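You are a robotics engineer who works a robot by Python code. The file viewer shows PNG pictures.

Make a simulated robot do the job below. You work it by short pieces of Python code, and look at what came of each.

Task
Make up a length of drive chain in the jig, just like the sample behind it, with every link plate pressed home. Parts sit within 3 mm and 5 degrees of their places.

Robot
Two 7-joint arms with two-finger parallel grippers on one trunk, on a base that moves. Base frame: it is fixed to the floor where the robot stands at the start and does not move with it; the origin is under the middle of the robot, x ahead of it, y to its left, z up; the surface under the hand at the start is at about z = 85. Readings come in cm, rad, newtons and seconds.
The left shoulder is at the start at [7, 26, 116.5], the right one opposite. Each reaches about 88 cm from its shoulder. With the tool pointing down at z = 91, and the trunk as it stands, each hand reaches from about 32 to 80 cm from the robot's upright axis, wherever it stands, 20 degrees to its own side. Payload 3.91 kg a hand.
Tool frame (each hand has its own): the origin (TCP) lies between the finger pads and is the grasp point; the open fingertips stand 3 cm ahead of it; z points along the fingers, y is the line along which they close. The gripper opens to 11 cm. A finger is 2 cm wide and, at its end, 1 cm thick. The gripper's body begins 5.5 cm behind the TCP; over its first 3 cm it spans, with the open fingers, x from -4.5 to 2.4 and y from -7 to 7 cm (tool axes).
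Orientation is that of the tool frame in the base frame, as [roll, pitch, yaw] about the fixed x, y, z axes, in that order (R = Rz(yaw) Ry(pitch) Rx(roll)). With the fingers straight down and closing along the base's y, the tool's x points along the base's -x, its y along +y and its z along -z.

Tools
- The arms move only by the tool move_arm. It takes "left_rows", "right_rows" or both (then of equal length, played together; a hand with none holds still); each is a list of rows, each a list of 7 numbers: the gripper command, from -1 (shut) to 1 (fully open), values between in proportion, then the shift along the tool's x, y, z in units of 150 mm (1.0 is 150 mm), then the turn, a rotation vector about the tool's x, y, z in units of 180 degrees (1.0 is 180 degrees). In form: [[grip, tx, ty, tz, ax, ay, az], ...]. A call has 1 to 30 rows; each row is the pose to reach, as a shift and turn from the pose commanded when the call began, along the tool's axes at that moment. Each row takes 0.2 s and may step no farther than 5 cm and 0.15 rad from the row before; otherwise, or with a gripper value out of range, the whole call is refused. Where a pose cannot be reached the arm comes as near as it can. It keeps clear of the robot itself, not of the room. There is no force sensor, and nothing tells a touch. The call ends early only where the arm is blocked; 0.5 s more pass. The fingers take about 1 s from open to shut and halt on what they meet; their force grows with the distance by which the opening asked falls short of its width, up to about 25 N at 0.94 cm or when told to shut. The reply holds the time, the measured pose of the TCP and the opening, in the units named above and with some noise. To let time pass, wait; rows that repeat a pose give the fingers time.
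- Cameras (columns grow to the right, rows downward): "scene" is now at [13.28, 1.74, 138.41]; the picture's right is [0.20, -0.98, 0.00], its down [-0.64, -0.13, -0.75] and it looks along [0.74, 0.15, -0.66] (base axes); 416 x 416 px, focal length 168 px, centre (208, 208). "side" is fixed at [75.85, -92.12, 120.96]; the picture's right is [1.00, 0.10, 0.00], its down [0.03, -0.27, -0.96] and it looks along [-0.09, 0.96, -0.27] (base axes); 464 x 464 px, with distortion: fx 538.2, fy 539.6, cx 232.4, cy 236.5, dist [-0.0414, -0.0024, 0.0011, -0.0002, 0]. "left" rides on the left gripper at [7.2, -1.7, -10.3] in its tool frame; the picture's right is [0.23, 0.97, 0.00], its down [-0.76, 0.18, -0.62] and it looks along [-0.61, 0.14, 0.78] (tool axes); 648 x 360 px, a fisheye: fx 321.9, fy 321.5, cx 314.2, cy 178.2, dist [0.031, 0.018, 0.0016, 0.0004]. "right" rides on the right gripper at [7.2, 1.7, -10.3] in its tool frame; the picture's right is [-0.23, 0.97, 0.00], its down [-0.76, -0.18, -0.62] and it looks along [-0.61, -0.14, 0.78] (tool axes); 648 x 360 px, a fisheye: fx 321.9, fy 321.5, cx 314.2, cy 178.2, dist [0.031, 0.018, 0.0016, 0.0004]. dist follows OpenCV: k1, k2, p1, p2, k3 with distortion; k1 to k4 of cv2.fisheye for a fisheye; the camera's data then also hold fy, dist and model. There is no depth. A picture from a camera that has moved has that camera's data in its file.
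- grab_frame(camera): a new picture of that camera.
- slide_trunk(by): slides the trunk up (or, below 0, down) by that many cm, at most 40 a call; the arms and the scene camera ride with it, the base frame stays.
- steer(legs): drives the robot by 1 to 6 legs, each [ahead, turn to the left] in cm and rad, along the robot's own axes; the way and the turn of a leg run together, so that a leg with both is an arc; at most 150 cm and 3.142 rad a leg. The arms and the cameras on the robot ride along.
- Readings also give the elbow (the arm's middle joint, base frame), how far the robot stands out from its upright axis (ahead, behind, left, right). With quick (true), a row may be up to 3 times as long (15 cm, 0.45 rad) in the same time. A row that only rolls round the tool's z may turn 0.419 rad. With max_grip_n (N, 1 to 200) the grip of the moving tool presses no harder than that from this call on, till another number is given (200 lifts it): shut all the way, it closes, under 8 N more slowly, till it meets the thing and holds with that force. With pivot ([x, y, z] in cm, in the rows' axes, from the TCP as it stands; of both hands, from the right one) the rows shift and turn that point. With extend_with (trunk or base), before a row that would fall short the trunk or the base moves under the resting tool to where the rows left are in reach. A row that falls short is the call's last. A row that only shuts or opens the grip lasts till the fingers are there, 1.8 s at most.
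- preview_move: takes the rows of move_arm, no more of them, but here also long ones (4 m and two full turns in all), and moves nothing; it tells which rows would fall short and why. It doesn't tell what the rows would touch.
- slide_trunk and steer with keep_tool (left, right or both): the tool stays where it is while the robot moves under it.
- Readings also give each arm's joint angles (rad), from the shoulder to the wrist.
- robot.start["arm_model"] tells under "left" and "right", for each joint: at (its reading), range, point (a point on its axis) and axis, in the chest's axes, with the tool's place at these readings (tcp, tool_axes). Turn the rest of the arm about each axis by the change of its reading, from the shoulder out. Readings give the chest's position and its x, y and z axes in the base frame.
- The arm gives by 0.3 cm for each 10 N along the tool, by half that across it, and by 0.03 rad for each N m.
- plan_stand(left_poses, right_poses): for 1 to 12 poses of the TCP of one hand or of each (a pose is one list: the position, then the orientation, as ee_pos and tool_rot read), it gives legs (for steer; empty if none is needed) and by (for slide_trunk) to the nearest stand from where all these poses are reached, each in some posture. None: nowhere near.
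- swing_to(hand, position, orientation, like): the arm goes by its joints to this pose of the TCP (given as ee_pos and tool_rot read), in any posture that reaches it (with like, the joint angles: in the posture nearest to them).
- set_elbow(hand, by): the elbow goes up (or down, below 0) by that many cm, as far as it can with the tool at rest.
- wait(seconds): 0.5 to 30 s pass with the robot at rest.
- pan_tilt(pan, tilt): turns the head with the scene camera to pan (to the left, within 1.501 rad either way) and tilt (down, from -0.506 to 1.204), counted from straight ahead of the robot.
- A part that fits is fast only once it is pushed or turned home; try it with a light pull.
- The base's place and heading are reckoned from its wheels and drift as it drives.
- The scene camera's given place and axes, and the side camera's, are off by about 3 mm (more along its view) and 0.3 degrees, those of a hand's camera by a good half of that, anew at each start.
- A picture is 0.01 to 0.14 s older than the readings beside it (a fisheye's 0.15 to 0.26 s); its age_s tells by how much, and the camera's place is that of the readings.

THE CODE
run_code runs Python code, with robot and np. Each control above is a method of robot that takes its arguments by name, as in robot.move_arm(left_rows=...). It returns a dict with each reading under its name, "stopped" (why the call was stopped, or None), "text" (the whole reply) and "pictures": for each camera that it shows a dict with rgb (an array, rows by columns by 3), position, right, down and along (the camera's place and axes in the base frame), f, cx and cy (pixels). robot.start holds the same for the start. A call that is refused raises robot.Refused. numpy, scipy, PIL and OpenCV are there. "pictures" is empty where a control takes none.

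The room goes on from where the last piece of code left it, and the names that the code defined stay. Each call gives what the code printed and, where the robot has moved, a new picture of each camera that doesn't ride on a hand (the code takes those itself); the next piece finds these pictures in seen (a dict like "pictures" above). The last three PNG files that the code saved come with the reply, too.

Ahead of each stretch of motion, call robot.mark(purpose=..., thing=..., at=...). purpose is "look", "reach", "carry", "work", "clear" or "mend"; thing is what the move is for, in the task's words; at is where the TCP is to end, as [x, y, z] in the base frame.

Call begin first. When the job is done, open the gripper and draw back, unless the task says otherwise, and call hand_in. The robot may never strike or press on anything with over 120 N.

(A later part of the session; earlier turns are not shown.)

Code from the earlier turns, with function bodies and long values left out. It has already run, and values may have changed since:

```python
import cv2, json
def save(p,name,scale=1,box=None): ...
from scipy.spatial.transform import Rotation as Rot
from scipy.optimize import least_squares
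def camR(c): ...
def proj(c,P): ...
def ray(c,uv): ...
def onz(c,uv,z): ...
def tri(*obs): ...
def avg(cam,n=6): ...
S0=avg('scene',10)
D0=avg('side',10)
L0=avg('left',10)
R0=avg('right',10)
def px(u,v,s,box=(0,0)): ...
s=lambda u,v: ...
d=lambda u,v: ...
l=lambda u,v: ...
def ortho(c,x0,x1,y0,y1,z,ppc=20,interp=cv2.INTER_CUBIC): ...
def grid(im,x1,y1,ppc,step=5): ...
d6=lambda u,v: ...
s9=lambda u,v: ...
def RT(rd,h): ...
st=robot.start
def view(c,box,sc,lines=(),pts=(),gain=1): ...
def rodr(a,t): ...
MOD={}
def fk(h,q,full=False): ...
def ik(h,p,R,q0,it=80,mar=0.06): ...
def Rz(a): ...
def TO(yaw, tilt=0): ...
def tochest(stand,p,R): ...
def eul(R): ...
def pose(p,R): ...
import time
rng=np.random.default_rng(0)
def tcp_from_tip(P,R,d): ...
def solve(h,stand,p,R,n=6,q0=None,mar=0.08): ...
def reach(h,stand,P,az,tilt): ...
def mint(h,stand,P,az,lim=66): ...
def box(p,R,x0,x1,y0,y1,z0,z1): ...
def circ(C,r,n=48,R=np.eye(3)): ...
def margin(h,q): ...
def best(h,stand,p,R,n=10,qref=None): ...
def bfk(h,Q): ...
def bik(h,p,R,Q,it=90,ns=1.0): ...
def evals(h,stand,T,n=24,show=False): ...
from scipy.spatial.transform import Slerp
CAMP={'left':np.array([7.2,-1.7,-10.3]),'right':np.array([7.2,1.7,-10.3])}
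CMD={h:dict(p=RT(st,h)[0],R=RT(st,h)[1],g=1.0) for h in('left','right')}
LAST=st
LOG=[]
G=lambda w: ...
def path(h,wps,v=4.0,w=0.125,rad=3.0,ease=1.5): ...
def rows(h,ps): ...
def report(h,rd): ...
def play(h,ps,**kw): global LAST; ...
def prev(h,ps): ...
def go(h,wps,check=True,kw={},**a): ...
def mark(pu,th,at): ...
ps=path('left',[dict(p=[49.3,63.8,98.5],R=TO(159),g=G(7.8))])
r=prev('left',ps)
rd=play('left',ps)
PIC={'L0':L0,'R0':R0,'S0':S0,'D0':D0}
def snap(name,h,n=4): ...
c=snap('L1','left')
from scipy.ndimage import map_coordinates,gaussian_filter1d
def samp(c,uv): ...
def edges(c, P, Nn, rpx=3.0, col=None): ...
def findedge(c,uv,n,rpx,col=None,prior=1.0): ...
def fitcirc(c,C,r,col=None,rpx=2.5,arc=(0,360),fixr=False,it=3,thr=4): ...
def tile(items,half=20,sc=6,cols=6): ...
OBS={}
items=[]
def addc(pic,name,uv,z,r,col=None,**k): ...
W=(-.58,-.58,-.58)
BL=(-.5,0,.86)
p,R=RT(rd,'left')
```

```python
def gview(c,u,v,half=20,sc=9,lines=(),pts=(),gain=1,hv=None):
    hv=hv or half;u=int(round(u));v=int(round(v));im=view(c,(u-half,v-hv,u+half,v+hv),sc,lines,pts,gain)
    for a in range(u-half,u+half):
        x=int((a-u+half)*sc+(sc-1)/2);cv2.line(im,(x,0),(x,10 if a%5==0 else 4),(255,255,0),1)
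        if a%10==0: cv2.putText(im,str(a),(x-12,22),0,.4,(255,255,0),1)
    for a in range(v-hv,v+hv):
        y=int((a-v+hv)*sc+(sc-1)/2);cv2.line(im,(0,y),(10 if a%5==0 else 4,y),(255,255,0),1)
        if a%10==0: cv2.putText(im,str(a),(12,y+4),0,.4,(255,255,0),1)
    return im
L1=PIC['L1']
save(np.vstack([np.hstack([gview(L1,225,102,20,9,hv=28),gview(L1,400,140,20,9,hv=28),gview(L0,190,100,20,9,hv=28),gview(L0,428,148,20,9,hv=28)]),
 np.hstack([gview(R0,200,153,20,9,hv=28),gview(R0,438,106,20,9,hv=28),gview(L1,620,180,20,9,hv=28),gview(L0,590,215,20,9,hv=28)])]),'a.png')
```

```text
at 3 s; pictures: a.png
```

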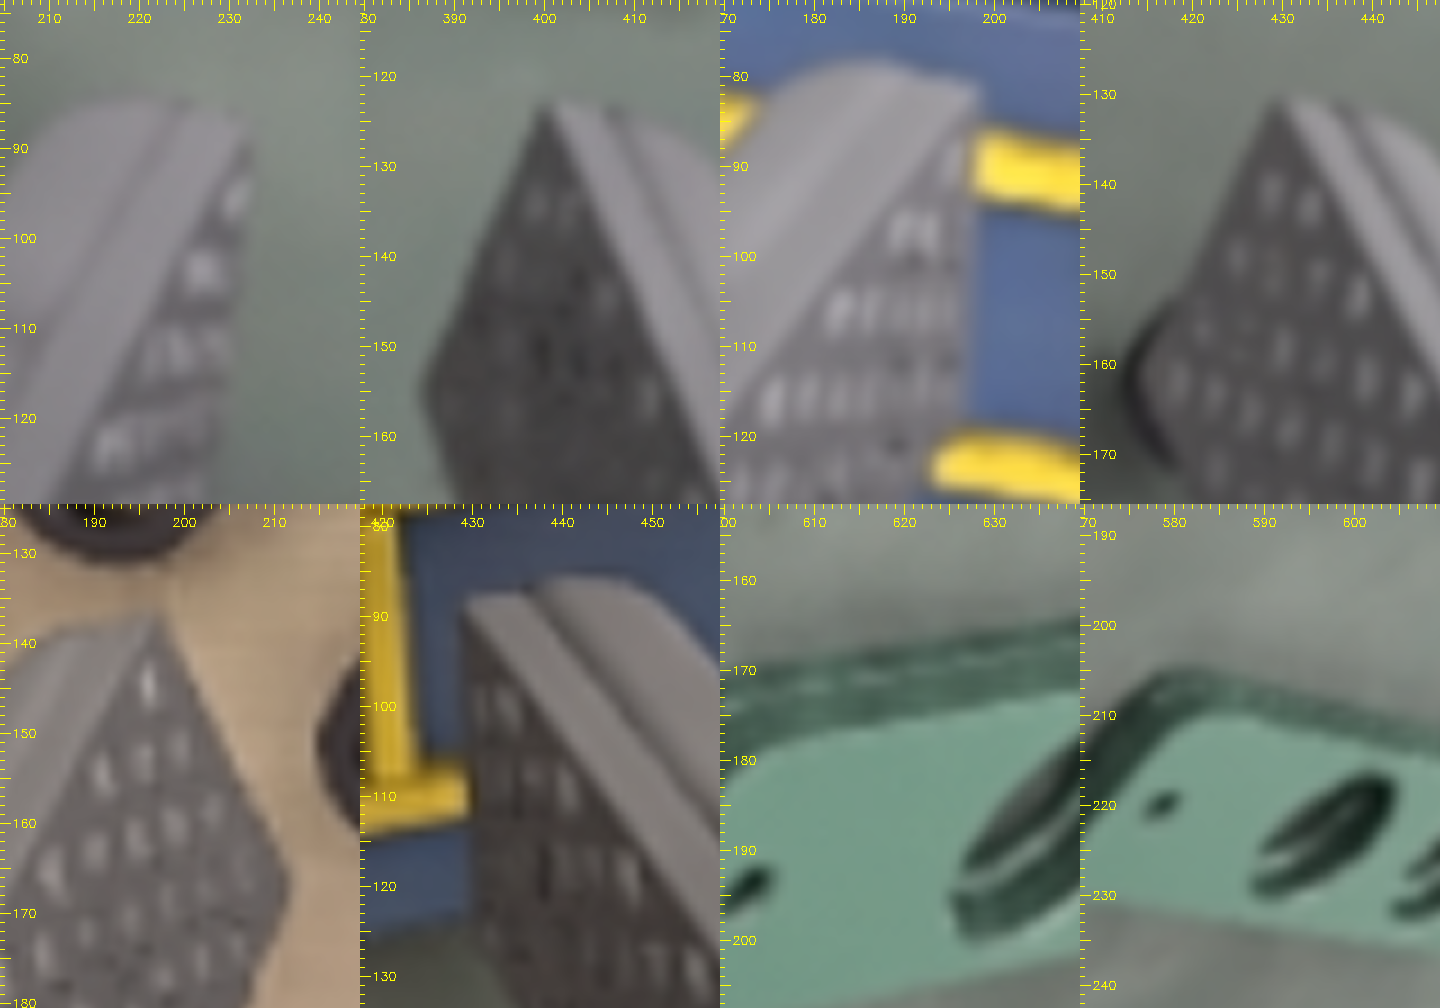

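```python
for k,c,h in(('L0',L0,'left'),('R0',R0,'right')): c['hand']=h;c['rd']={kk:v for kk,v in st.items() if kk!='pictures'}
S0['hand']='scene';D0['hand']='side'
MNT={'left':np.array([[0.2275,0.9738,0],[-0.7614,0.178,-0.6234],[-0.607,0.1418,0.782]]),'right':np.array([[-0.2275,0.9738,0],[-0.7614,-0.178,-0.6234],[-0.607,-0.1418,0.782]])}
for h in MNT: u,_,vt=np.linalg.svd(MNT[h]);MNT[h]=u@vt
CAMP={'left':np.array([7.22,-1.72,-10.27]),'right':np.array([7.22,1.72,-10.27])}
CAL={k:np.zeros(6) for k in('left','right','scene','side')}
def corr(c,d=None,e=None):
    d=CAL[c['hand']] if d is None else d
    if e is not None: d=d+e
    R=camR(c);o=dict(c);o['position']=c['position']+R.T@d[:3];R2=Rot.from_rotvec(d[3:]).as_matrix()@R
    o['right'],o['down'],o['along']=R2;return o
def toolcam(h,d=None):
    c={k:v for k,v in (L0 if h=='left' else R0).items()};c['position']=CAMP[h];c['right'],c['down'],c['along']=MNT[h];return corr(c,d)
FING=[('left',7.79,-1,1,(232.8,86.8)),('left',7.79,1,1,(399.7,122.4)),('left',7.79,1,-1,(386,155.5)),('left',10.99,-1,1,(198.6,81.3)),('left',10.99,-1,-1,(197.3,118)),('left',10.99,1,1,(429.2,130.0)),
('right',11.01,-1,1,(197,136.4)),('right',11.01,-1,-1,(212.2,167.5)),('right',11.01,1,1,(429,87.9)),('right',11.01,1,-1,(429.7,124))]
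SIG={}
def addm(pic,name,uv,sig=.4): OBS[(pic,name)]=np.array(uv,float);SIG[(pic,name)]=sig
for nm,a,b in(('bFR',(812,385),(211,495)),('bBR',(809,341),(355,498)),('bFL',(433,329),(330,252)),('bBL',(455,290),(432,255)),('r1',(422,356),(239,232)),('r2',(603,391),(155,323)),('r3',(706,437),(45,382)),('A2',(90,307),(281,78)),('A1',(113,324),(251,89))):
    addm('S0',nm,px(*a,4,(50,140)));addm('D0',nm,px(*b,4,(130,170)))
addm('L1','bFL',(61.5,192.7),.7);addm('R0','bFL',px(1236,90,2),.7);addm('R0','bBL',px(1220,175,2),.7);addm('L0','gh',(578.5,219.8));addm('L1','gh',(602.8,193.8))
addm('R0','r2',px(982,13,2),1);addm('R0','r1',px(1251,17,2),.7)
def BA(verbose=True):
    names=sorted({n for p,n in OBS if sum(1 for a,b in OBS if b==n)>1});pics=sorted({p for p,n in OBS});cams=list(CAL)
    X0=np.array([tri(*[(corr(PIC[p]),uv) for (p,m),uv in OBS.items() if m==n])[0] for n in names])
    by={p:[(names.index(n),uv,SIG.get((p,n),.25)) for (pp,n),uv in OBS.items() if pp==p and n in names] for p in pics}
    def un(x):
        return x[:24].reshape(4,6),x[24:27],x[27:27+6*len(pics)].reshape(-1,6),x[27+6*len(pics):].reshape(-1,3)
    def f(x,show=False):
        D,F,E,X=un(x);r=[(D[:2]/([.2]*3+[.004]*3)).ravel(),(D[2:]/([.3,.3,.5]+[.005]*3)).ravel(),(F-[3,0,1])/[.15,.08,.05],(E/([.04]*3+[.0015]*3)).ravel()]
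        for i,p in enumerate(pics):
            if not by[p]: continue
            c=corr(PIC[p],D[cams.index(PIC[p]['hand'])],E[i]);e=proj(c,X[[b[0] for b in by[p]]])-np.array([b[1] for b in by[p]])
            if show: print(p,{names[b[0]]:tuple(np.round(a,1).tolist()) for a,b in zip(e,by[p])},E[i])
            r.append((e/np.array([b[2] for b in by[p]])[:,None]).ravel())
        tc={h:toolcam(h,D[cams.index(h)]) for h in('left','right')}
        for h,w,sg,sx,uv in FING:
            e=proj(tc[h],[sx*F[2],sg*(w/2+F[1]),F[0]])[0]-uv;r.append(e/.5)
            if show: print(h,w,e,end='; ')
        return np.concatenate(r)
    o=least_squares(f,np.r_[np.concatenate([CAL[k] for k in cams]),3,0,1,np.zeros(6*len(pics)),X0.ravel()],loss='soft_l1',x_scale='jac')
    D,F,E,X=un(o.x)
    if verbose: f(o.x,True)
    sd=np.sqrt(np.diag(np.linalg.inv(o.jac.T@o.jac)))
    for i,k in enumerate(cams): CAL[k]=D[i].copy();print('\n',k,np.round(D[i,:3],3),np.round(D[i,3:]*1000,1),'sd',sd[6*i:6*i+3],np.round(sd[6*i+3:6*i+6]*1000,1),end='')
    print('\nF',F)
    for i,p in enumerate(pics): PIC[p]['E']=E[i]
    return dict(zip(names,X))
LM=BA()
for k,v in LM.items(): print(k,v)
print(np.linalg.norm(LM['A1']-LM['A2']))
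```

```text
D0 {'bFR': (0.1, -0.0), 'bBR': (-0.3, 0.2), 'bFL': (0.1, -0.0), 'bBL': (0.0, -0.3), 'r1': (-0.1, -0.0), 'r2': (0.0, 0.2), 'r3': (0.2, -0.1), 'A2': (-0.1, 0.1), 'A1': (0.1, -0.1)} [-0.002  0.002  0.     0.     0.     0.   ]
L0 {'A1': (0.0, -0.0), 'A2': (-0.0, 0.2), 'bFL': (0.0, -0.1), 'bBL': (0.0, -0.1), 'r1': (0.0, 0.1), 'r2': (-0.0, 0.1), 'gh': (-0.1, -0.1)} [ 0.003  0.025  0.011  0.001  0.    -0.   ]
L1 {'A1': (-0.0, -0.0), 'A2': (-0.0, -0.0), 'bFL': (0.1, 0.4), 'r1': (0.0, 0.1), 'gh': (0.1, 0.1)} [-0.004  0.002 -0.007  0.    -0.     0.001]
R0 {'bFR': (-0.1, -0.0), 'bBR': (0.1, 0.0), 'bFL': (-0.1, 0.2), 'bBL': (-0.5, 0.3), 'r2': (1.4, -2.6), 'r1': (-0.4, -1.0)} [-0.007 -0.016 -0.002 -0.     0.001  0.001]
S0 {'bFR': (-0.5, -0.2), 'bBR': (0.2, -0.4), 'bFL': (0.0, -0.3), 'bBL': (0.1, -0.1), 'r1': (-0.2, 0.2), 'r2': (0.0, 1.0), 'r3': (0.1, 0.5), 'A2': (-0.1, 0.1), 'A1': (0.2, -0.2)} [ 0.     0.003 -0.001  0.    -0.    -0.   ]
left 7.79 [0.084 0.016]; left 7.79 [0.245 0.258]; left 7.79 [-0.144 -0.475]; left 10.99 [ 0.17  -0.271]; left 10.99 [-0.288 -0.004]; left 10.99 [-0.123  0.214]; right 11.01 [-0.068 -0.093]; right 11.01 [ 0.113 -0.266]; right 11.01 [-0.431 -0.033]; right 11.01 [0.587 0.917]; 
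 left [0.032 0.109 0.018] [ 7.6 -0.4  3.9] sd [0.039 0.1   0.122] [4.5 2.2 1.7]
 right [ 0.111 -0.075  0.076] [-1.9  2.6  0.9] sd [0.056 0.095 0.114] [3.6 3.1 1.9]
 scene [ 0.025  0.179 -0.144] [ 0.5 -1.4 -0.6] sd [0.23  0.269 0.245] [3.8 3.2 2.8]
 side [-0.097  0.148  0.078] [0.4 1.4 0.1] sd [0.242 0.289 0.447] [2.5 2.2 4.3]
F [2.897 0.065 0.973]
A1 [48.582 61.719 90.843]
A2 [50.049 65.941 90.839]
bBL [64.489 33.146 86.483]
bBR [64.735 -6.744 86.487]
bFL [58.289 33.072 86.46 ]
bFR [58.575 -6.824 86.456]
gh [67.279 97.544 86.267]
r1 [52.928 31.588 87.967]
r2 [51.941 12.612 87.976]
r3 [48.872  2.434 88.15 ]
4.46980572961838
at 3 s; pictures: none, as the robot has not moved
```

```python
def toolpose(c):
    h=c['hand'];R=camR(c).T@MNT[h];return c['position']-R@CAMP[h],R
def offs(c):
    p,R=toolpose(c);return p-c['cmd']['p'],Rot.from_matrix(R@c['cmd']['R'].T).as_rotvec()
print(offs(L1))
def grip(h,g,n=1,**kw):
    c=CMD[h];return play(h,[(c['p'],c['R'],g)]*n,**kw)
A=(LM['A1']+LM['A2'])/2
go('left',[dict(p=[A[0]+.06,A[1]-.09,90.5],R=TO(160.9))],v=2.2)
grip('left',-1)
c=snap('L2','left');print(offs(c));save(c,'a.png',2)
```

```text
(array([-0.075,  0.05 ,  0.003]), array([-0.002, -0.   , -0.003]))
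left t 4.2 stopped None p [49.5  63.81 90.42] err [ 0.125  0.07  -0.08 ] rot err [-0.003 -0.001 -0.002] w 7.79 q [-0.96  2.22  0.25  1.29 -0.86  0.55  1.57] chest z 116.45
left t 5.9 stopped None p [49.45 63.85 90.4 ] err [ 0.075  0.11  -0.1  ] rot err [ 0.004 -0.    -0.002] w 5.95 q [-0.96  2.22  0.25  1.29 -0.86  0.55  1.57] chest z 116.45
(array([-0.09 , -0.164, -0.085]), array([ 0.003, -0.001, -0.   ]))
at 6 s; pictures: scene, side, a.png
```

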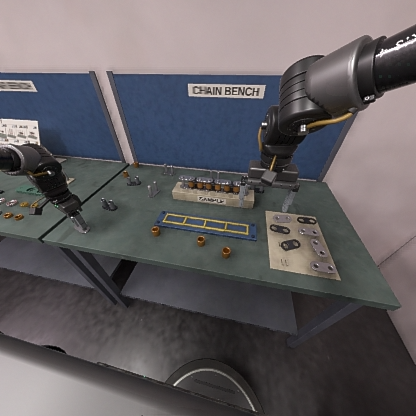

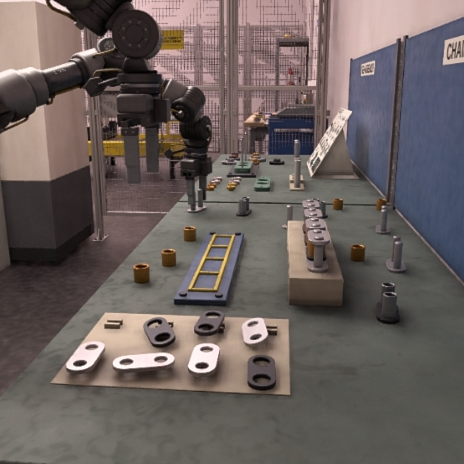

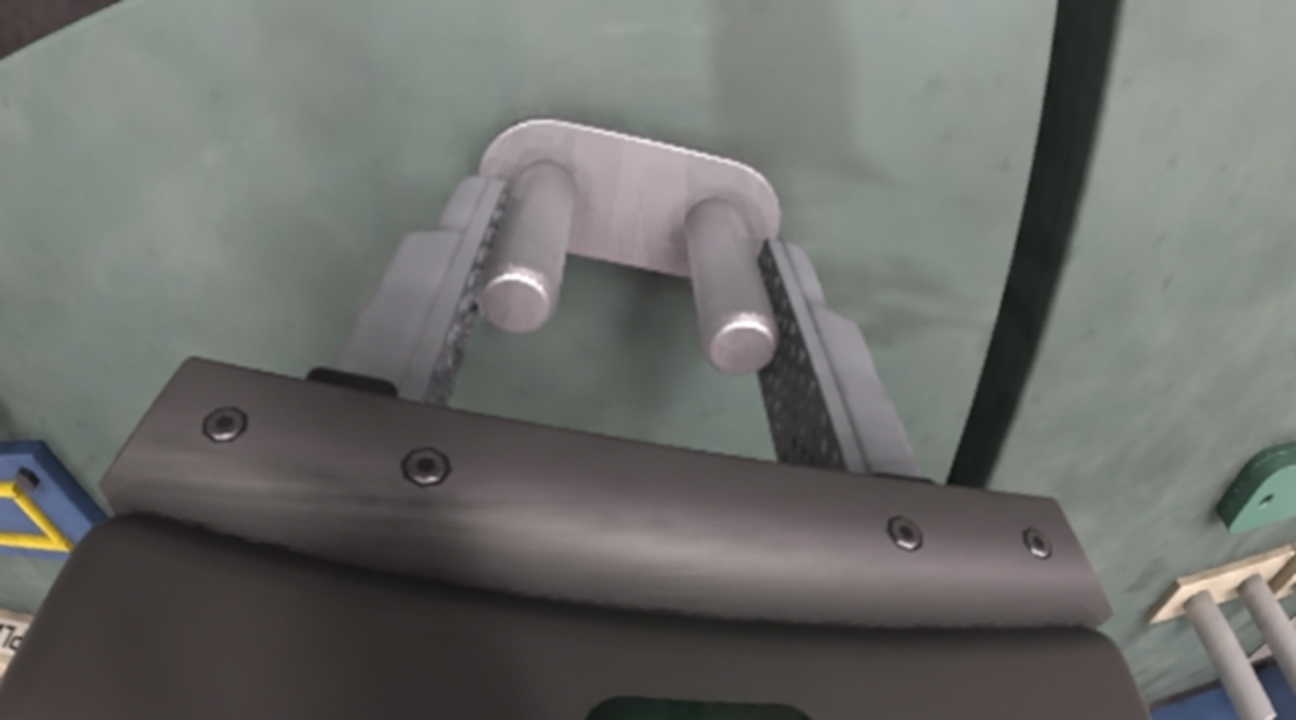

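```python
JC=np.mean([LM[k] for k in('bFL','bBL','bFR','bBR')],0);v=LM['bFL']+LM['bBL']-LM['bFR']-LM['bBR'];JA=np.degrees(np.arctan2(v[1],v[0]));PITCH=4.47
def JP(s,z,t=0): return np.r_[JC[:2]+s*np.array([np.cos(np.radians(JA)),np.sin(np.radians(JA))])+t*np.array([np.sin(np.radians(JA)),-np.cos(np.radians(JA))]),z]
print(JC,JA,JP(3*PITCH,0))
mark('carry','pin link',JP(3*PITCH,91.7))
p0=CMD['left']['p']
go('left',[dict(p=p0+[0,0,4.5],v=2.5),dict(p=JP(3*PITCH+6,95.5),R=TO(JA+90)),dict(p=JP(3*PITCH,93.4),v=3)])
c=snap('L3','left');print(offs(c));save(c,'a.png',2)
```

```text
[61.522 13.162 86.471] 90.3817127503232 [61.433 26.572  0.   ]
t: 8.8
left_ee_pos: [59.95, 35.96, 95.57]
left_tool_rot: [-3.139, 0.007, 3.108]
left_grip_width: 5.95
left_joint angles: [-1.152, 2.557, 0.911, 1.407, -1.203, 0.405, 2.323]
left_elbow: [37.81, 44.86, 128.07]
left hand out of reach, approached as far as the arm can: row 11 (row 11: joint 1, 2 at its end (1 is at the shoulder); short by 3.0 cm and 0.035 rad)
right_ee_pos: [52.5, -5.92, 109.42]
right_tool_rot: [-3.139, 0.001, 3.141]
right_grip_width: 11.01
right_joint angles: [2.456, -0.044, -2.414, 1.637, -0.628, 0.831, -3.011]
right_elbow: [32.68, -22.34, 143.94]
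left joints allow a turn about the tool's z of: [5.236, -0.698]
trunk travel left (down, up): [-67.5, 26.5]
robot x, y, heading: [-0.18, -0.07, 0.001]
stands out: [65.3, 28.4, 53.2, 32.6]
chest position: [0.05, 0.01, 116.38]
chest axes: [[1.0, 0.0001, -0.0007], [-0.0001, 1.0, -0.0001], [0.0007, 0.0001, 1.0]]
head pan, tilt: [0.206, 0.716]
left t 8.8 stopped None p [59.95 35.96 95.57] err [-1.483  9.388  2.17 ] rot err [-0.003 -0.007 -0.04 ] w 5.95 q [-1.15  2.56  0.91  1.41 -1.2   0.4   2.32] chest z 116.38
Traceback (most recent call last):
  File "code18", line 7, in <module>
    go('left',[dict(p=p0+[0,0,4.5],v=2.5),dict(p=JP(3*PITCH+6,95.5),R=TO(JA+90)),dict(p=JP(3*PITCH,93.4),v=3)])
    ~~^^^^^^^^^^^^^^^^^^^^^^^^^^^^^^^^^^^^^^^^^^^^^^^^^^^^^^^^^^^^^^^^^^^^^^^^^^^^^^^^^^^^^^^^^^^^^^^^^^^^^^^^^
  File "code12", line 40, in go
    return play(h,ps,**kw)
  File "code12", line 33, in play
    if rd['stopped'] or 'short' in rd['text']: print(rd['text']);report(h,rd);raise RuntimeError('stopped')
                                                                              ^^^^^^^^^^^^^^^^^^^^^^^^^^^^^
RuntimeError: stopped
at 9 s; pictures: scene, side
```

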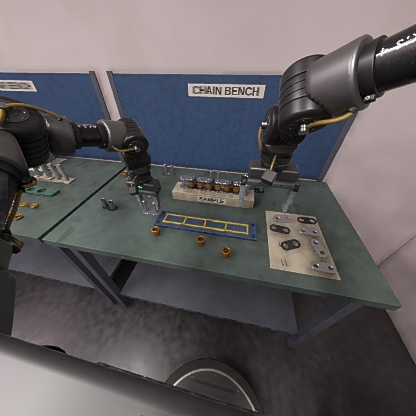

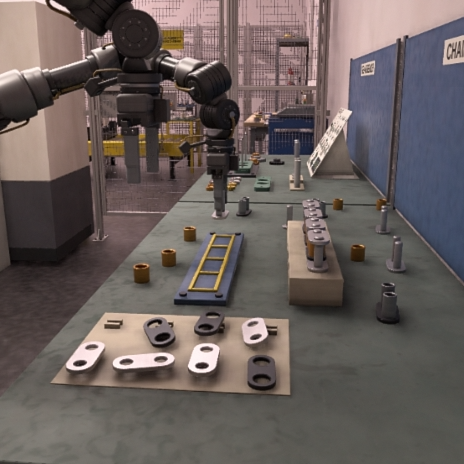

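```python
def evals(h,stand,T,n=12,sg=-1):
    ps=[];Rs=[]
    for k,(P,az,t) in T.items():
        R=TO(az,t);pc,Rc=tochest(stand,tcp_from_tip(P,R,2),R);ps+=[pc]*n;Rs+=[Rc]*n
    lo,hi=MOD[h]['rng'].T
    Q0=rng.uniform(lo+.2,hi-.2,(len(ps),7));Q0[:,0]=rng.uniform(1.3,2.4,len(ps));Q0[:,1]=rng.uniform(0,1.1,len(ps));Q0[:,2]=sg*rng.uniform(1.3,2.3,len(ps));Q0[:,4]=sg*rng.uniform(0,1.2,len(ps));Q0[:,5]*=.3
    Q,e,P=bik(h,np.array(ps),np.array(Rs),Q0)
    mg=np.minimum(Q-lo,hi-Q).min(1);mg[(e>0.1)|(P[:,3,2]+stand[3]<103)|(Q[:,2]*sg<0.5)|(Q[:,1]>1.45)|(Q[:,0]<.5)]=-1
    out={}
    for i,k in enumerate(T):
        j=i*n+np.argmax(mg[i*n:(i+1)*n]);out[k]=(mg[j],Q[j],P[j,3])
    return out
o=evals('left',(0,0,0,116.4),{'j':([61.4,26.6,89.7],180,0),'jh':([58,30,105],180,0),'j0':([61.4,26.6,89.7],0,0)})
for k,v in o.items(): print(k,v)
tg={'B':([79,45,88.5],74,0),'C':([101.2,45.1,89],-10,20),'D':([99.1,16.1,89],-6,25),'jig4':([61.5,0,90],0,0),'jig3t':([61.5,9,90],0,25),'jig2t':([61.5,18,90],0,20),
'a':([64,61,87.5],-9,0),'b':([85.7,60,87.5],29,0),'ap':([61.5,22,89],0,0),'r6':([105,70.3,87],10,38),'r6p':([61.5,24.7,89],0,38),'r6p2':([61.5,11,89],-30,38),'r5':([92,69.5,87],30,10),'r5p':([61.5,20,89],60,10),'r4':([92,20,87],-30,10)}
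print(' '*26+' '.join('%5s'%k for k in tg))
for xy in[(15.5,20,-20),(15.5,20,-30),(15.5,25,-20),(15.5,25,-28),(15.5,25,-35),(15.5,30,-28),(15.5,30,-35),(15.5,30,-42)]:
  for z in(110,116.4,124):
    o=evals('left',xy+(z,),tg);print('%-26s'%str(xy+(z,))+' '.join('%5.2f'%v[0] for v in o.values()))
o=evals('left',(15.5,25,-28,116.4),tg)
for k,v in o.items(): print(k,v)
```

```text
j (np.float64(0.2931615113889834), array([ 1.868,  0.409, -2.154,  1.357, -1.173,  0.362,  2.511]), array([41.656, 38.68 ,  8.865]))
jh (np.float64(0.21995257983301242), array([ 2.241,  0.458, -2.284,  1.491, -1.246,  0.618,  2.489]), array([35.656, 40.614, 20.154]))
j0 (np.float64(0.32703088681226467), array([ 1.885,  0.401, -2.192,  1.365, -1.139,  0.381, -0.614]), array([41.614, 38.434,  9.364]))
                              B     C     D  jig4 jig3t jig2t     a     b    ap    r6   r6p  r6p2    r5   r5p    r4
(15.5, 20, -20, 110)       0.18  0.36  0.39  0.27  0.29  0.18 -1.00  0.12  0.30  0.37 -1.00  0.11  0.20  0.37  0.34
(15.5, 20, -20, 116.4)     0.24  0.44  0.45  0.26  0.25  0.21 -1.00  0.19  0.32  0.31 -1.00  0.17  0.30  0.37  0.38
(15.5, 20, -20, 124)       0.31  0.55  0.31  0.25  0.23  0.30 -1.00  0.30  0.40 -1.00 -1.00  0.22  0.33  0.34  0.43
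(15.5, 20, -30, 110)       0.07  0.30  0.34  0.44  0.24  0.01 -1.00  0.01  0.12  0.61 -1.00 -1.00  0.10  0.18  0.32
(15.5, 20, -30, 116.4)     0.12  0.39  0.39  0.43  0.27  0.03 -1.00  0.10  0.14  0.60 -1.00 -1.00  0.21  0.21  0.37
(15.5, 20, -30, 124)       0.24  0.52  0.47  0.41  0.26  0.13 -1.00  0.25  0.23  0.42 -1.00  0.08  0.40  0.30  0.43
(15.5, 25, -20, 110)       0.22  0.37 -1.00  0.13  0.20  0.33 -1.00  0.14  0.42  0.60  0.00  0.27  0.17  0.39  0.31
(15.5, 25, -20, 116.4)     0.27  0.43 -1.00  0.13  0.17  0.35  0.04  0.21  0.43  0.55  0.06  0.25  0.27  0.37  0.36
(15.5, 25, -20, 124)       0.33  0.54 -1.00  0.12  0.15  0.31  0.19  0.31  0.41  0.33  0.01  0.24  0.39  0.35  0.31
(15.5, 25, -28, 110)       0.14  0.32  0.34  0.31  0.31  0.19 -1.00  0.08  0.27  0.58 -1.00  0.13  0.12  0.36  0.33
(15.5, 25, -28, 116.4)     0.19  0.40  0.39  0.31  0.28  0.21 -1.00  0.14  0.29  0.73 -1.00  0.19  0.22  0.36  0.37
(15.5, 25, -28, 124)       0.29  0.51  0.47  0.30  0.26  0.30 -1.00  0.27  0.37  0.63 -1.00  0.19  0.37  0.34  0.42
(15.5, 25, -35, 110)       0.01  0.27  0.32  0.43  0.33  0.06 -1.00 -1.00  0.14  0.56 -1.00  0.01  0.04  0.23  0.31
(15.5, 25, -35, 116.4)     0.11  0.37  0.37  0.42  0.30  0.09 -1.00  0.06  0.17  0.75 -1.00  0.06  0.14  0.25  0.36
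(15.5, 25, -35, 124)       0.22  0.50  0.45  0.41  0.26  0.18 -1.00  0.22  0.26  0.77 -1.00  0.12  0.36  0.32  0.42
(15.5, 30, -28, 110)       0.18  0.33  0.19  0.17  0.22  0.35 -1.00  0.11  0.40  0.56  0.02  0.30  0.12  0.38  0.33
(15.5, 30, -28, 116.4)     0.24  0.40  0.21  0.17  0.20  0.34 -1.00  0.16  0.42  0.70  0.08  0.26  0.22  0.37  0.37
(15.5, 30, -28, 124)       0.31  0.50 -1.00  0.16  0.19  0.30 -1.00  0.29  0.41  0.79  0.01  0.22  0.37  0.35  0.43
(15.5, 30, -35, 110)       0.11  0.28  0.32  0.35  0.32  0.22 -1.00  0.01  0.27  0.53 -1.00  0.17  0.05  0.36  0.32
(15.5, 30, -35, 116.4)     0.15  0.37  0.37  0.35  0.30  0.25 -1.00  0.09  0.29  0.71 -1.00  0.23  0.14  0.35  0.36
(15.5, 30, -35, 124)       0.26  0.49  0.45  0.34  0.26  0.29 -1.00  0.23  0.38  0.91  0.01  0.18  0.34  0.34  0.42
(15.5, 30, -42, 110)      -1.00  0.21  0.30  0.41  0.32  0.09 -1.00 -1.00  0.15 -1.00 -1.00  0.05 -1.00  0.25  0.29
(15.5, 30, -42, 116.4)     0.07  0.32  0.35  0.41  0.29  0.12 -1.00 -1.00  0.17 -1.00 -1.00  0.11 -1.00  0.27  0.34
(15.5, 30, -42, 124)       0.19  0.48  0.43  0.40  0.25  0.21 -1.00 -1.00  0.26 -1.00 -1.00  0.12 -1.00  0.32  0.41
B (np.float64(0.19202739689426318), array([ 2.008,  1.063, -2.215,  1.81 , -1.274,  0.142,  0.91 ]), array([26.406, 57.853,  7.055]))
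C (np.float64(0.40164780404295297), array([ 1.726,  0.861, -1.983,  0.974, -1.064,  0.093, -1.086]), array([33.685, 52.83 ,  2.939]))
D (np.float64(0.3893653096378784), array([ 1.659,  0.253, -2.012,  0.703, -1.077,  0.034, -0.657]), array([44.29 , 32.751,  2.009]))
jig4 (np.float64(0.3117467692201462), array([ 1.916, -0.09 , -2.082,  1.491, -1.053,  0.384,  0.511]), array([42.726, 19.905, 11.269]))
jig3t (np.float64(0.2768852351428039), array([ 2.039, -0.125, -2.167,  2.028, -1.161, -0.084,  0.976]), array([40.976, 18.74 , 15.282]))
jig2t (np.float64(0.21204916756726622), array([ 2.062,  0.092, -2.199,  2.301, -1.123, -0.166,  0.997]), array([41.261, 26.967, 16.307]))
a (np.float64(-1.0), array([-0.619,  1.263,  0.397,  2.432,  1.461, -2.002,  2.583]), array([  3.309,  62.423, -10.058]))
b (np.float64(0.1379705179744244), array([ 1.968,  1.197, -2.229,  1.318, -1.328,  0.208, -0.477]), array([22.571, 60.327,  4.502]))
ap (np.float64(0.29157886551865353), array([ 1.971,  0.438, -2.12 ,  2.222, -1.064,  0.075,  0.62 ]), array([40.199, 39.649, 12.334]))
r6 (np.float64(0.7340519013862398), array([ 1.456,  1.19 , -1.709,  0.805, -0.732, -0.07 , -1.253]), array([23.759, 59.978, -2.341]))
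r6p (np.float64(-1.0), array([ 2.09 , -0.37 , -2.561,  2.508, -1.128, -0.553,  1.647]), array([38.352, 10.705, 14.962]))
r6p2 (np.float64(0.18525047572473863), array([ 1.992, -0.118, -2.27 ,  2.328, -1.206, -0.644,  0.811]), array([41.833, 19.162, 13.433]))
r5 (np.float64(0.21751913568875936), array([ 1.803,  1.194, -2.089,  0.931, -1.249,  0.127, -0.796]), array([23.32 , 60.195,  2.315]))
r5p (np.float64(0.3614079870873854), array([ 2.007,  0.218, -2.175,  2.132, -1.105,  0.15 ,  1.761]), array([41.715, 31.674, 14.255]))
r4 (np.float64(0.3723851650071055), array([ 1.733,  0.404, -2.103,  1.01 , -1.094,  0.271, -0.931]), array([42.609, 38.421,  4.247]))
at 9 s; pictures: none, as the robot has not moved
```

```python
def sync(h,rd=None):
    p,R=RT(rd or LAST,h);CMD[h].update(p=p,R=R)
sync('left')
def go(h,wps,check=True,kw={},**a):
    ps=path(h,wps,**a)
    if check:
        r=prev(h,ps)
        if 'every row is in reach' not in r['text']: print(r['text']);raise RuntimeError('preview')
    return play(h,ps,**kw)
def swing(h,p,R,like):
    global LAST
    rd=robot.swing_to(hand=h,position=[float(a) for a in p],orientation=eul(R),like=[float(a) for a in like]);LAST=rd
    if rd['stopped']: print(rd['text']);sync(h);raise RuntimeError('stopped')
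    CMD[h].update(p=np.array(p,float),R=R);report(h,rd);return rd
mark('mend','pin link',[58,31,103])
go('left',[dict(p=[55,40,104.5])])
try:
    rd=swing('left',[58,31,103],TO(JA+90),[2.2,0.46,-2.25,1.49,-1.24,0.6,2.49]);print(rd['text'])
except robot.Refused as e: print('refused',e)
```

```text
left t 10.4 stopped None p [ 54.96  40.05 104.46] err [-0.04  0.05 -0.04] rot err [0. 0. 0.] w 5.95 q [-0.86  2.46  0.77  1.58 -1.24  0.52  2.31] chest z 116.5
refused it found no way there; nothing moved
at 10 s; pictures: scene, side
```

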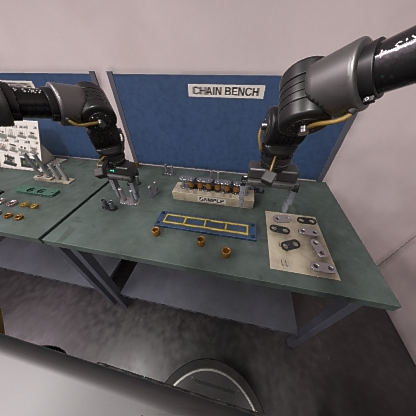

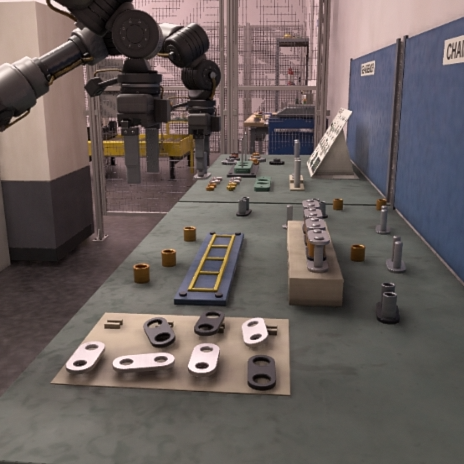

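```python
qn=np.array(LAST['left_joint angles']);ch=np.array(LAST['chest position'])
def jpath(h,q0,q1,n=25):
    Q=q0+(q1-q0)*np.linspace(0,1,n)[:,None];p,R,A,P=bfk(h,Q);a,b=p[0],p[-1];d=b-a
    t=np.clip((p-a)@d/(d@d+1e-9),0,1);dev=np.linalg.norm(p-a-t[:,None]*d,axis=1).max()
    return dev,min(a[2],b[2])-p[:,2].min(),np.degrees(np.arccos(-R[:,2,2].max())),p,R,P
res=[];lo,hi=MOD['left']['rng'].T
T=[(x,y,z,az) for x in range(25,62,6) for y in range(40,85,6) for z in(100,106,112) for az in(180,)]
ps_=np.array([t[:3] for t in T for k in range(6)],float)-ch;Rs_=np.array([TO(t[3]) for t in T for k in range(6)])
Q0=np.tile([2.0,1.0,-2.0,1.5,-1.1,.4,1.8],(len(ps_),1))+rng.normal(0,.4,(len(ps_),7));Q0=np.clip(Q0,lo+.1,hi-.1)
Q,e,P=bik('left',ps_,Rs_,Q0,ns=.15)
for q,ee,p in zip(Q,e,ps_):
    if ee>.1 or q[1]>1.5 or q[0]<.5 or q[2]>0 or margin('left',q).min()<.08: continue
    dev,sink,tl,*_=jpath('left',qn,q);res.append((dev,sink,tl,p+ch,q))
res.sort(key=lambda r:r[0]);print(len(res))
for r_ in res[:12]: print(np.round(r_[:3],1),r_[3],r_[4])
```

```text
162
[20.6 13.2 25.9] [ 49.  58. 100.] [ 2.284  1.011 -2.45   1.41  -1.385  0.39   1.845]
[20.6 13.2 25.9] [ 49.  58. 100.] [ 2.284  1.011 -2.45   1.41  -1.385  0.39   1.845]
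[20.6 13.2 25.9] [ 49.  58. 100.] [ 2.284  1.011 -2.45   1.41  -1.385  0.39   1.845]
[20.6 13.2 25.9] [ 49.  58. 100.] [ 2.284  1.011 -2.45   1.41  -1.385  0.39   1.845]
[20.6 13.2 25.9] [ 49.  58. 100.] [ 2.284  1.011 -2.45   1.41  -1.385  0.39   1.845]
[20.6 13.2 25.9] [ 49.  58. 100.] [ 2.284  1.011 -2.45   1.41  -1.385  0.39   1.845]
[21.   5.5 37.9] [ 37.  40. 112.] [ 2.808  0.923 -2.43   2.222 -1.38   0.645  2.624]
[21.   5.5 37.9] [ 37.  40. 112.] [ 2.808  0.923 -2.43   2.222 -1.38   0.645  2.624]
[21.   5.5 37.9] [ 37.  40. 112.] [ 2.808  0.923 -2.43   2.222 -1.38   0.645  2.624]
[21.   5.5 37.9] [ 37.  40. 112.] [ 2.808  0.923 -2.43   2.222 -1.38   0.645  2.624]
[21.   5.5 37.9] [ 37.  40. 112.] [ 2.808  0.923 -2.43   2.222 -1.38   0.645  2.624]
[21.   5.5 37.9] [ 37.  40. 112.] [ 2.808  0.923 -2.43   2.222 -1.38   0.645  2.624]
at 10 s; pictures: none, as the robot has not moved
```

```python
ends=[(q,p+ch) for q,ee,p in zip(Q[::6],e[::6],ps_[::6]) if not(ee>.1 or q[1]>1.5 or q[0]<.5 or q[2]>0 or margin('left',q).min()<.05)]
T=[(x,y,z) for x in range(28,58,3) for y in range(34,70,4) for z in(102,106,110,114)]
P1=np.array(T,float);Qe,ee,_=bik('left',P1-ch,np.array([TO(180)]*len(T)),np.tile([2.4,.9,-2.3,1.8,-1.3,.5,2.2],(len(T),1)),ns=.3)
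ends=[(q,p) for q,e_,p in zip(Qe,ee,P1) if not(e_>.1 or q[1]>1.5 or q[0]<.5 or q[2]>0 or margin('left',q).min()<.06)]
T=[(x,y,z) for x in range(30,54,4) for y in range(42,72,5) for z in(104,108,112)]
P0=np.array(T,float);Qs=np.tile(qn,(len(T),1));pc=CMD['left']['p']
for f_ in np.linspace(.1,1,8): Qs,es,_=bik('left',pc+(P0-pc)*f_-ch,np.array([TO(180)]*len(T)),Qs,it=20,ns=.1)
starts=[(q,p) for q,e_,p in zip(Qs,es,P0) if e_<.1]
print(len(starts),len(ends));res=[];pj=JP(3*PITCH,94)
cand=sorted([(np.linalg.norm(a[1]-pc)+np.linalg.norm(a[1]-b[1])+np.linalg.norm(b[1]-pj),i,j) for i,a in enumerate(starts) for j,b in enumerate(ends)])
t0=time.time()
for L_,i,j in cand[::3]:
    dev,sink,tl,*_=jpath('left',starts[i][0],ends[j][0],11)
    if dev<17 and sink<4: res.append((L_,dev,sink,tl,starts[i],ends[j]))
    if len(res)>14 or time.time()-t0>40: break
for r_ in res: print(np.round(r_[:4],1),r_[4][1],np.round(r_[4][0],2),r_[5][1],np.round(r_[5][0],2))
```

```text
107 114
[59.3  9.9  3.3 38.5] [ 42.  42. 104.] [-0.57  2.21  0.63  2.11 -1.25  0.43  2.55] [ 37.  34. 114.] [ 2.73  0.83 -2.23  2.26 -1.33  0.72  2.84]
[60.5 16.9  3.  39.1] [ 50.  42. 104.] [-0.74  2.37  0.66  1.79 -1.2   0.49  2.41] [ 34.  38. 114.] [ 2.88  0.92 -2.35  2.32 -1.39  0.74  2.73]
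[60.7 16.9  2.1 41.1] [ 50.  42. 104.] [-0.74  2.37  0.66  1.79 -1.2   0.49  2.41] [ 34.  34. 114.] [ 2.78  0.87 -2.2   2.37 -1.34  0.76  2.91]
[61.2 13.8  3.  37.5] [ 46.  42. 104.] [-0.66  2.29  0.65  1.95 -1.22  0.45  2.48] [ 34.  38. 114.] [ 2.88  0.92 -2.35  2.32 -1.39  0.74  2.73]
[61.5 13.4  2.1 39.5] [ 46.  42. 104.] [-0.66  2.29  0.65  1.95 -1.22  0.45  2.48] [ 34.  34. 114.] [ 2.78  0.87 -2.2   2.37 -1.34  0.76  2.91]
[61.7  8.6  3.7 29.4] [ 34.  42. 112.] [-0.17  2.18  0.56  2.29 -1.37  0.66  2.59] [ 37.  38. 102.] [ 2.46  1.01 -2.27  2.37 -1.32  0.37  2.81]
[63.5  6.9  3.9 31.4] [ 30.  42. 108.] [-0.11  2.06  0.53  2.48 -1.38  0.6   2.7 ] [ 40.  34. 102.] [ 2.37  0.87 -2.22  2.3  -1.25  0.36  2.9 ]
[64.9  7.3  3.7 26.9] [ 34.  42. 112.] [-0.17  2.18  0.56  2.29 -1.37  0.66  2.59] [ 34.  42. 102.] [ 2.64  1.13 -2.43  2.41 -1.39  0.37  2.7 ]
[65.   7.   3.9 24.9] [ 30.  42. 108.] [-0.11  2.06  0.53  2.48 -1.38  0.6   2.7 ] [ 34.  42. 102.] [ 2.64  1.13 -2.43  2.41 -1.39  0.37  2.7 ]
[65.3 12.5  3.8 37.7] [ 46.  47. 104.] [-0.61  2.24  0.55  1.85 -1.24  0.46  2.31] [ 34.  38. 114.] [ 2.88  0.92 -2.35  2.32 -1.39  0.74  2.73]
[65.3 16.2  3.9 39.7] [ 50.  47. 104.] [-0.71  2.32  0.57  1.69 -1.21  0.51  2.25] [ 34.  38. 114.] [ 2.88  0.92 -2.35  2.32 -1.39  0.74  2.73]
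[65.6  7.7  3.8 35.7] [ 30.  42. 112.] [-0.02  2.14  0.5   2.41 -1.38  0.71  2.64] [ 46.  34. 102.] [ 2.29  0.79 -2.22  2.06 -1.25  0.38  2.74]
[66.2  7.5  3.8 32.3] [ 30.  42. 112.] [-0.02  2.14  0.5   2.41 -1.38  0.71  2.64] [ 43.  38. 102.] [ 2.36  0.91 -2.26  2.14 -1.3   0.36  2.68]
[66.2 10.   3.8 35.6] [ 42.  47. 104.] [-0.51  2.16  0.52  2.   -1.29  0.43  2.36] [ 34.  38. 114.] [ 2.88  0.92 -2.35  2.32 -1.39  0.74  2.73]
[66.3 15.5  2.9 41.7] [ 50.  47. 104.] [-0.71  2.32  0.57  1.69 -1.21  0.51  2.25] [ 34.  34. 114.] [ 2.78  0.87 -2.2   2.37 -1.34  0.76  2.91]
at 10 s; pictures: none, as the robot has not moved
```

```python
mark('mend','pin link',[40,36,103])
go('left',[dict(p=[34,42,110])])
qn=np.array(LAST['left_joint angles'])
res=[]
for q,p in ends:
    dev,sink,tl,*_=jpath('left',qn,q)
    if dev<15 and sink<3.8: res.append((np.linalg.norm(p-CMD['left']['p'])+np.linalg.norm(p-pj)+.2*tl,dev,sink,tl,p,q))
res.sort(key=lambda r:r[0])
for r_ in res[:5]: print(np.round(r_[:4],1),r_[4],r_[5])
for r_ in res[:4]:
    try:
        rd=swing('left',r_[4],TO(180),r_[5]);print(rd['text']);break
    except robot.Refused as e_: print('refused',e_)
```

```text
left t 12.2 stopped None p [ 34.11  41.9  109.96] err [ 0.11 -0.1  -0.04] rot err [-0.001  0.005  0.002] w 5.95 q [-0.14  2.23  0.41  2.32 -1.22  0.61  2.59] chest z 116.49
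at 12 s; pictures: scene, side
```

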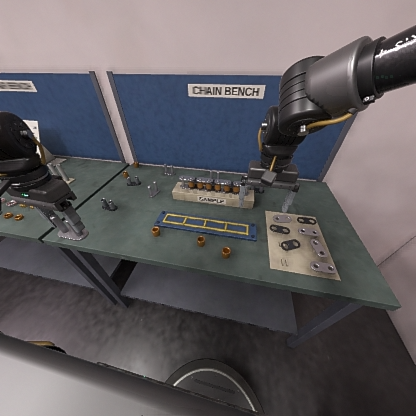

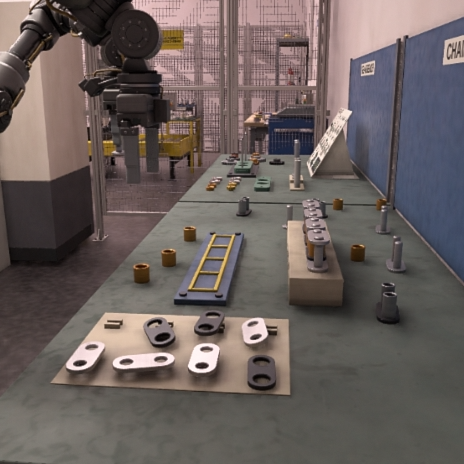

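```python
T=[(x,y,z) for x in range(30,58,3) for y in range(28,56,3) for z in(98,101,104,108,112,116)]
P1=np.array(T*3,float);Q0=np.vstack([np.tile(a,(len(T),1)) for a in([2.4,.9,-2.3,1.8,-1.3,.5,2.2],[2.2,.9,-2.0,1.8,-1.4,.3,2.4],[2.7,.8,-2.45,1.8,-1.2,.7,2.4])])
Qe,ee,_=bik('left',P1-ch,np.array([TO(180)]*len(P1)),Q0,ns=.0,it=50)
ends=[(q,p) for q,e_,p in zip(Qe,ee,P1) if not(e_>.1 or q[1]>1.5 or q[0]<.5 or q[2]>0 or margin('left',q).min()<.04)]
res=[]
for q,p in ends:
    dev,sink,tl,*_=jpath('left',qn,q,15)
    res.append((np.linalg.norm(p-CMD['left']['p'])+np.linalg.norm(p-pj)+.2*tl+10*max(0,sink-4)+3*max(0,dev-16),dev,sink,tl,p,q))
res.sort(key=lambda r:r[0])
for r_ in res[:10]: print(np.round(r_[:4],1),r_[4],r_[5])
print(jpath('left',qn,res[0][5],9)[3]+ch)
```

```text
[42.6 10.1  4.  32.2] [48. 34. 98.] [ 2.042  0.819 -2.001  1.977 -1.376  0.26   2.685]
[42.8  9.7  3.5 30.7] [45. 34. 98.] [ 2.06   0.868 -1.988  2.106 -1.383  0.249  2.767]
[42.8  9.8  3.6 29.4] [45. 37. 98.] [ 2.083  0.93  -2.021  2.073 -1.402  0.248  2.667]
[42.9 10.1  3.8 33.5] [48. 31. 98.] [ 2.024  0.758 -1.973  1.999 -1.362  0.262  2.773]
[43.3  9.5  3.2 27.9] [42. 37. 98.] [ 2.109  0.98  -2.015  2.198 -1.41   0.243  2.742]
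[43.5  8.9  3.6 29.3] [ 39.  34. 101.] [ 2.176  0.948 -1.941  2.347 -1.425  0.336  2.93 ]
[43.6  9.4  3.  29.4] [42. 34. 98.] [ 2.082  0.911 -1.979  2.232 -1.387  0.244  2.85 ]
[43.6  9.6  3.3 32.2] [45. 31. 98.] [ 2.041  0.8   -1.96   2.129 -1.364  0.251  2.862]
[43.6  9.2  3.7 35.2] [45. 34. 98.] [ 2.213  0.808 -2.24   2.116 -1.199  0.277  2.784]
[43.6  9.8  3.8 28.2] [45. 40. 98.] [ 2.108  0.987 -2.056  2.03  -1.42   0.246  2.562]
[[ 34.047  41.834 110.063]
 [ 32.733  46.223 107.994]
 [ 32.512  47.495 104.028]
 [ 33.945  45.731  99.692]
 [ 36.567  41.789  96.313]
 [ 39.509  37.122  94.438]
 [ 42.27   33.411  93.985]
 [ 44.999  32.105  94.938]
 [ 48.     34.     98.   ]]
at 12 s; pictures: none, as the robot has not moved
```

```python
cands=[r_ for r_ in res if r_[4][2]>=101 and r_[2]<4.3 and margin('left',r_[5]).min()>.07][:4]
for r_ in cands:
    print(np.round(r_[:4],1),r_[4],r_[5])
    try:
        rd=swing('left',r_[4],TO(180),r_[5]);break
    except robot.Refused as e_: print('refused',e_)
else: raise RuntimeError
mark('carry','pin link',JP(3*PITCH,91.7))
go('left',[dict(p=JP(3*PITCH+.5,97,-4),R=TO(JA+90)),dict(p=JP(3*PITCH,93.4),v=2.5)])
c=snap('L3','left');print(offs(c));save(c,'a.png',2)
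```

```text
[44.4  8.5  3.8 33.4] [ 39.  34. 101.] [ 2.347  0.89  -2.208  2.346 -1.25   0.331  2.927]
refused it found no way there; nothing moved
[44.4  8.6  4.1 31.6] [ 39.  37. 101.] [ 2.382  0.963 -2.251  2.311 -1.295  0.332  2.812]
refused it found no way there; nothing moved
[44.8  8.3  3.9 28.6] [ 36.  40. 101.] [ 2.47   1.085 -2.293  2.379 -1.368  0.337  2.753]
refused it found no way there; nothing moved
[44.9  8.2  3.7 30.4] [ 36.  37. 101.] [ 2.425  1.01  -2.246  2.426 -1.308  0.336  2.882]
refused it found no way there; nothing moved
Traceback (most recent call last):
  File "code25", line 8, in <module>
    else: raise RuntimeError
          ^^^^^^^^^^^^^^^^^^
RuntimeError
at 12 s; pictures: scene, side
```

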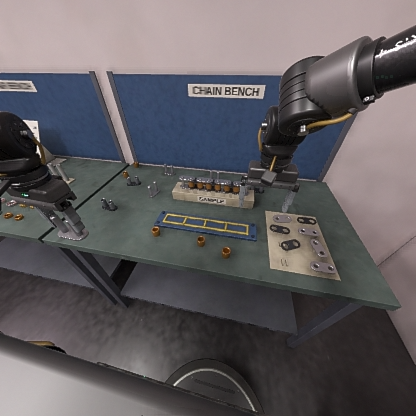

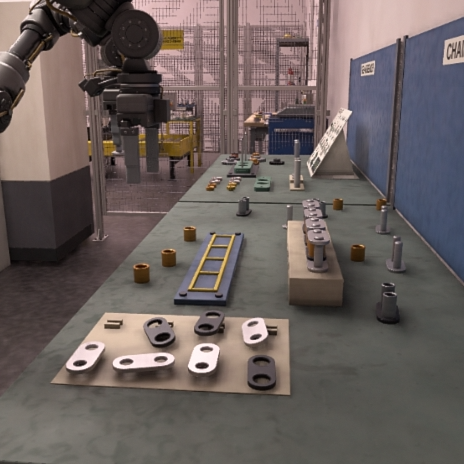

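```python
T=[(x,y,z) for x in range(22,50,3) for y in range(30,70,3) for z in(95,98,101,104,108,112,116,120)]
P1=np.array(T*2,float);Q0=np.vstack([np.tile(a,(len(T),1)) for a in([2.2,1.1,-2.0,1.8,-1.4,.3,2.4],[2.7,.9,-2.45,1.8,-1.2,.7,2.4])])
Qe,ee,_=bik('left',P1-ch,np.array([TO(180)]*len(P1)),Q0,ns=.0,it=50)
ends=[(q,p) for q,e_,p in zip(Qe,ee,P1) if not(e_>.1 or q[1]>1.55 or q[0]<.5 or q[2]>0 or margin('left',q).min()<.03)]
res=[]
for q,p in ends:
    dev,sink,tl,*_=jpath('left',qn,q,13);res.append((0,dev,sink,tl,p,q))
for key in(2,3):
    print(key)
    for r_ in sorted(res,key=lambda r:r[key]+(.05*r[3] if key==2 else 0))[:8]: print(np.round(r_[1:4],1),r_[4],r_[5])
r=robot.preview_move(left_rows=rows('left',[(JP(3*PITCH,93.4),TO(180),-1)]));print(r['text'])
```

```text
2
[ 8.4  1.5 21.9] [34. 39. 95.] [ 2.112  1.162 -2.038  2.478 -1.43   0.156  2.849]
[ 8.9  1.8 23.4] [37. 39. 95.] [ 2.09   1.113 -2.045  2.363 -1.412  0.154  2.78 ]
[ 8.9  1.7 25.1] [37. 36. 95.] [ 2.058  1.031 -2.013  2.407 -1.379  0.151  2.907]
[ 9.2  2.1 23.5] [40. 42. 95.] [ 2.09   1.13  -2.072  2.194 -1.426  0.159  2.592]
[ 9.2  1.9 28.2] [40. 33. 95.] [ 2.015  0.91  -1.99   2.319 -1.344  0.155  2.94 ]
[ 9.3  2.1 24.9] [40. 39. 95.] [ 2.064  1.063 -2.045  2.246 -1.397  0.159  2.712]
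[ 9.3  2.  26.5] [40. 36. 95.] [ 2.038  0.99  -2.017  2.288 -1.37   0.157  2.828]
[ 9.4  2.1 31.1] [43. 30. 95.] [ 1.982  0.798 -1.973  2.216 -1.321  0.167  2.953]
3
[ 8.4  1.5 21.9] [34. 39. 95.] [ 2.112  1.162 -2.038  2.478 -1.43   0.156  2.849]
[ 8.9  1.8 23.4] [37. 39. 95.] [ 2.09   1.113 -2.045  2.363 -1.412  0.154  2.78 ]
[ 9.2  2.1 23.5] [40. 42. 95.] [ 2.09   1.13  -2.072  2.194 -1.426  0.159  2.592]
[ 9.4  2.6 24.2] [43. 45. 95.] [ 2.082  1.124 -2.094  2.017 -1.429  0.169  2.418]
[ 9.3  2.1 24.9] [40. 39. 95.] [ 2.064  1.063 -2.045  2.246 -1.397  0.159  2.712]
[ 8.9  1.7 25.1] [37. 36. 95.] [ 2.058  1.031 -2.013  2.407 -1.379  0.151  2.907]
[ 9.5  2.5 25.3] [43. 42. 95.] [ 2.062  1.071 -2.072  2.077 -1.405  0.169  2.533]
[ 9.4  3.2 25.4] [46. 48. 95.] [ 2.069  1.099 -2.119  1.829 -1.421  0.187  2.254]
left hand would fall short: row 1 (row 1: joint 1, 2 at its end (1 is at the shoulder); short by 7.2 cm and 0.0 rad; another posture of the arm reaches the last pose; with extend_with the robot looks for a place from which the rows are in reach)
at 12 s; pictures: scene, side
```

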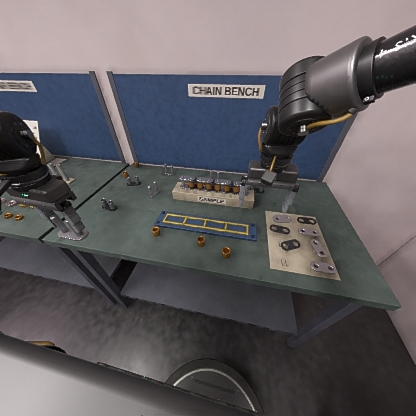

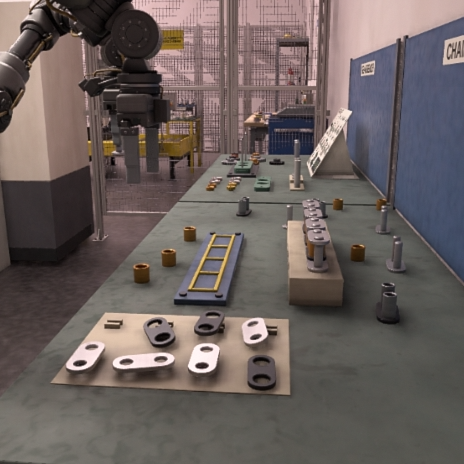

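```python
mark('mend','pin link',[37,39,97])
cands=sorted([r_ for r_ in res if r_[4][2]>=95 and r_[4][0]<=40 and r_[2]<4.5],key=lambda r:r[2]+.15*r[3])[:14]
ok=False
for r_ in cands:
    print(np.round(r_[:4],1),r_[4],r_[5])
    try:
        rd=swing('left',r_[4],TO(180),r_[5]);ok=True;break
    except robot.Refused as e_: print('refused',e_)
```

```text
[ 0.   8.4  1.5 21.9] [34. 39. 95.] [ 2.112  1.162 -2.038  2.478 -1.43   0.156  2.849]
refused it found no way there; nothing moved
[ 0.   8.9  1.8 23.4] [37. 39. 95.] [ 2.09   1.113 -2.045  2.363 -1.412  0.154  2.78 ]
refused it found no way there; nothing moved
[ 0.   8.9  1.7 25.1] [37. 36. 95.] [ 2.058  1.031 -2.013  2.407 -1.379  0.151  2.907]
refused it found no way there; nothing moved
[ 0.   9.2  2.1 23.5] [40. 42. 95.] [ 2.09   1.13  -2.072  2.194 -1.426  0.159  2.592]
refused it found no way there; nothing moved
[ 0.   9.3  2.1 24.9] [40. 39. 95.] [ 2.064  1.063 -2.045  2.246 -1.397  0.159  2.712]
refused it found no way there; nothing moved
[ 0.   9.3  2.  26.5] [40. 36. 95.] [ 2.038  0.99  -2.017  2.288 -1.37   0.157  2.828]
refused it found no way there; nothing moved
[ 0.   9.2  1.9 28.2] [40. 33. 95.] [ 2.015  0.91  -1.99   2.319 -1.344  0.155  2.94 ]
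refused it found no way there; nothing moved
[ 0.   8.9  2.5 26.1] [37. 36. 98.] [ 2.131  1.032 -1.974  2.412 -1.421  0.25   2.912]
refused it found no way there; nothing moved
[ 0.   7.4  2.3 29.3] [34. 39. 95.] [ 2.428  1.034 -2.526  2.466 -1.154  0.118  2.827]
refused it found no way there; nothing moved
[ 0.   9.2  2.9 27.4] [40. 36. 98.] [ 2.109  0.989 -1.987  2.292 -1.413  0.243  2.831]
refused it found no way there; nothing moved
[ 0.   9.1  2.7 29.1] [40. 33. 98.] [ 2.085  0.913 -1.958  2.323 -1.382  0.244  2.944]
refused it found no way there; nothing moved
[ 0.   7.7  2.6 31.2] [37. 39. 95.] [ 2.39   0.981 -2.524  2.359 -1.118  0.142  2.772]
refused it found no way there; nothing moved
[ 0.   7.7  2.3 33. ] [37. 36. 95.] [ 2.346  0.896 -2.481  2.399 -1.069  0.128  2.892]
refused it found no way there; nothing moved
[ 0.   7.4  3.  30.4] [34. 39. 98.] [ 2.528  1.031 -2.511  2.471 -1.191  0.223  2.833]
refused it found no way there; nothing moved
at 12 s; pictures: scene, side
```

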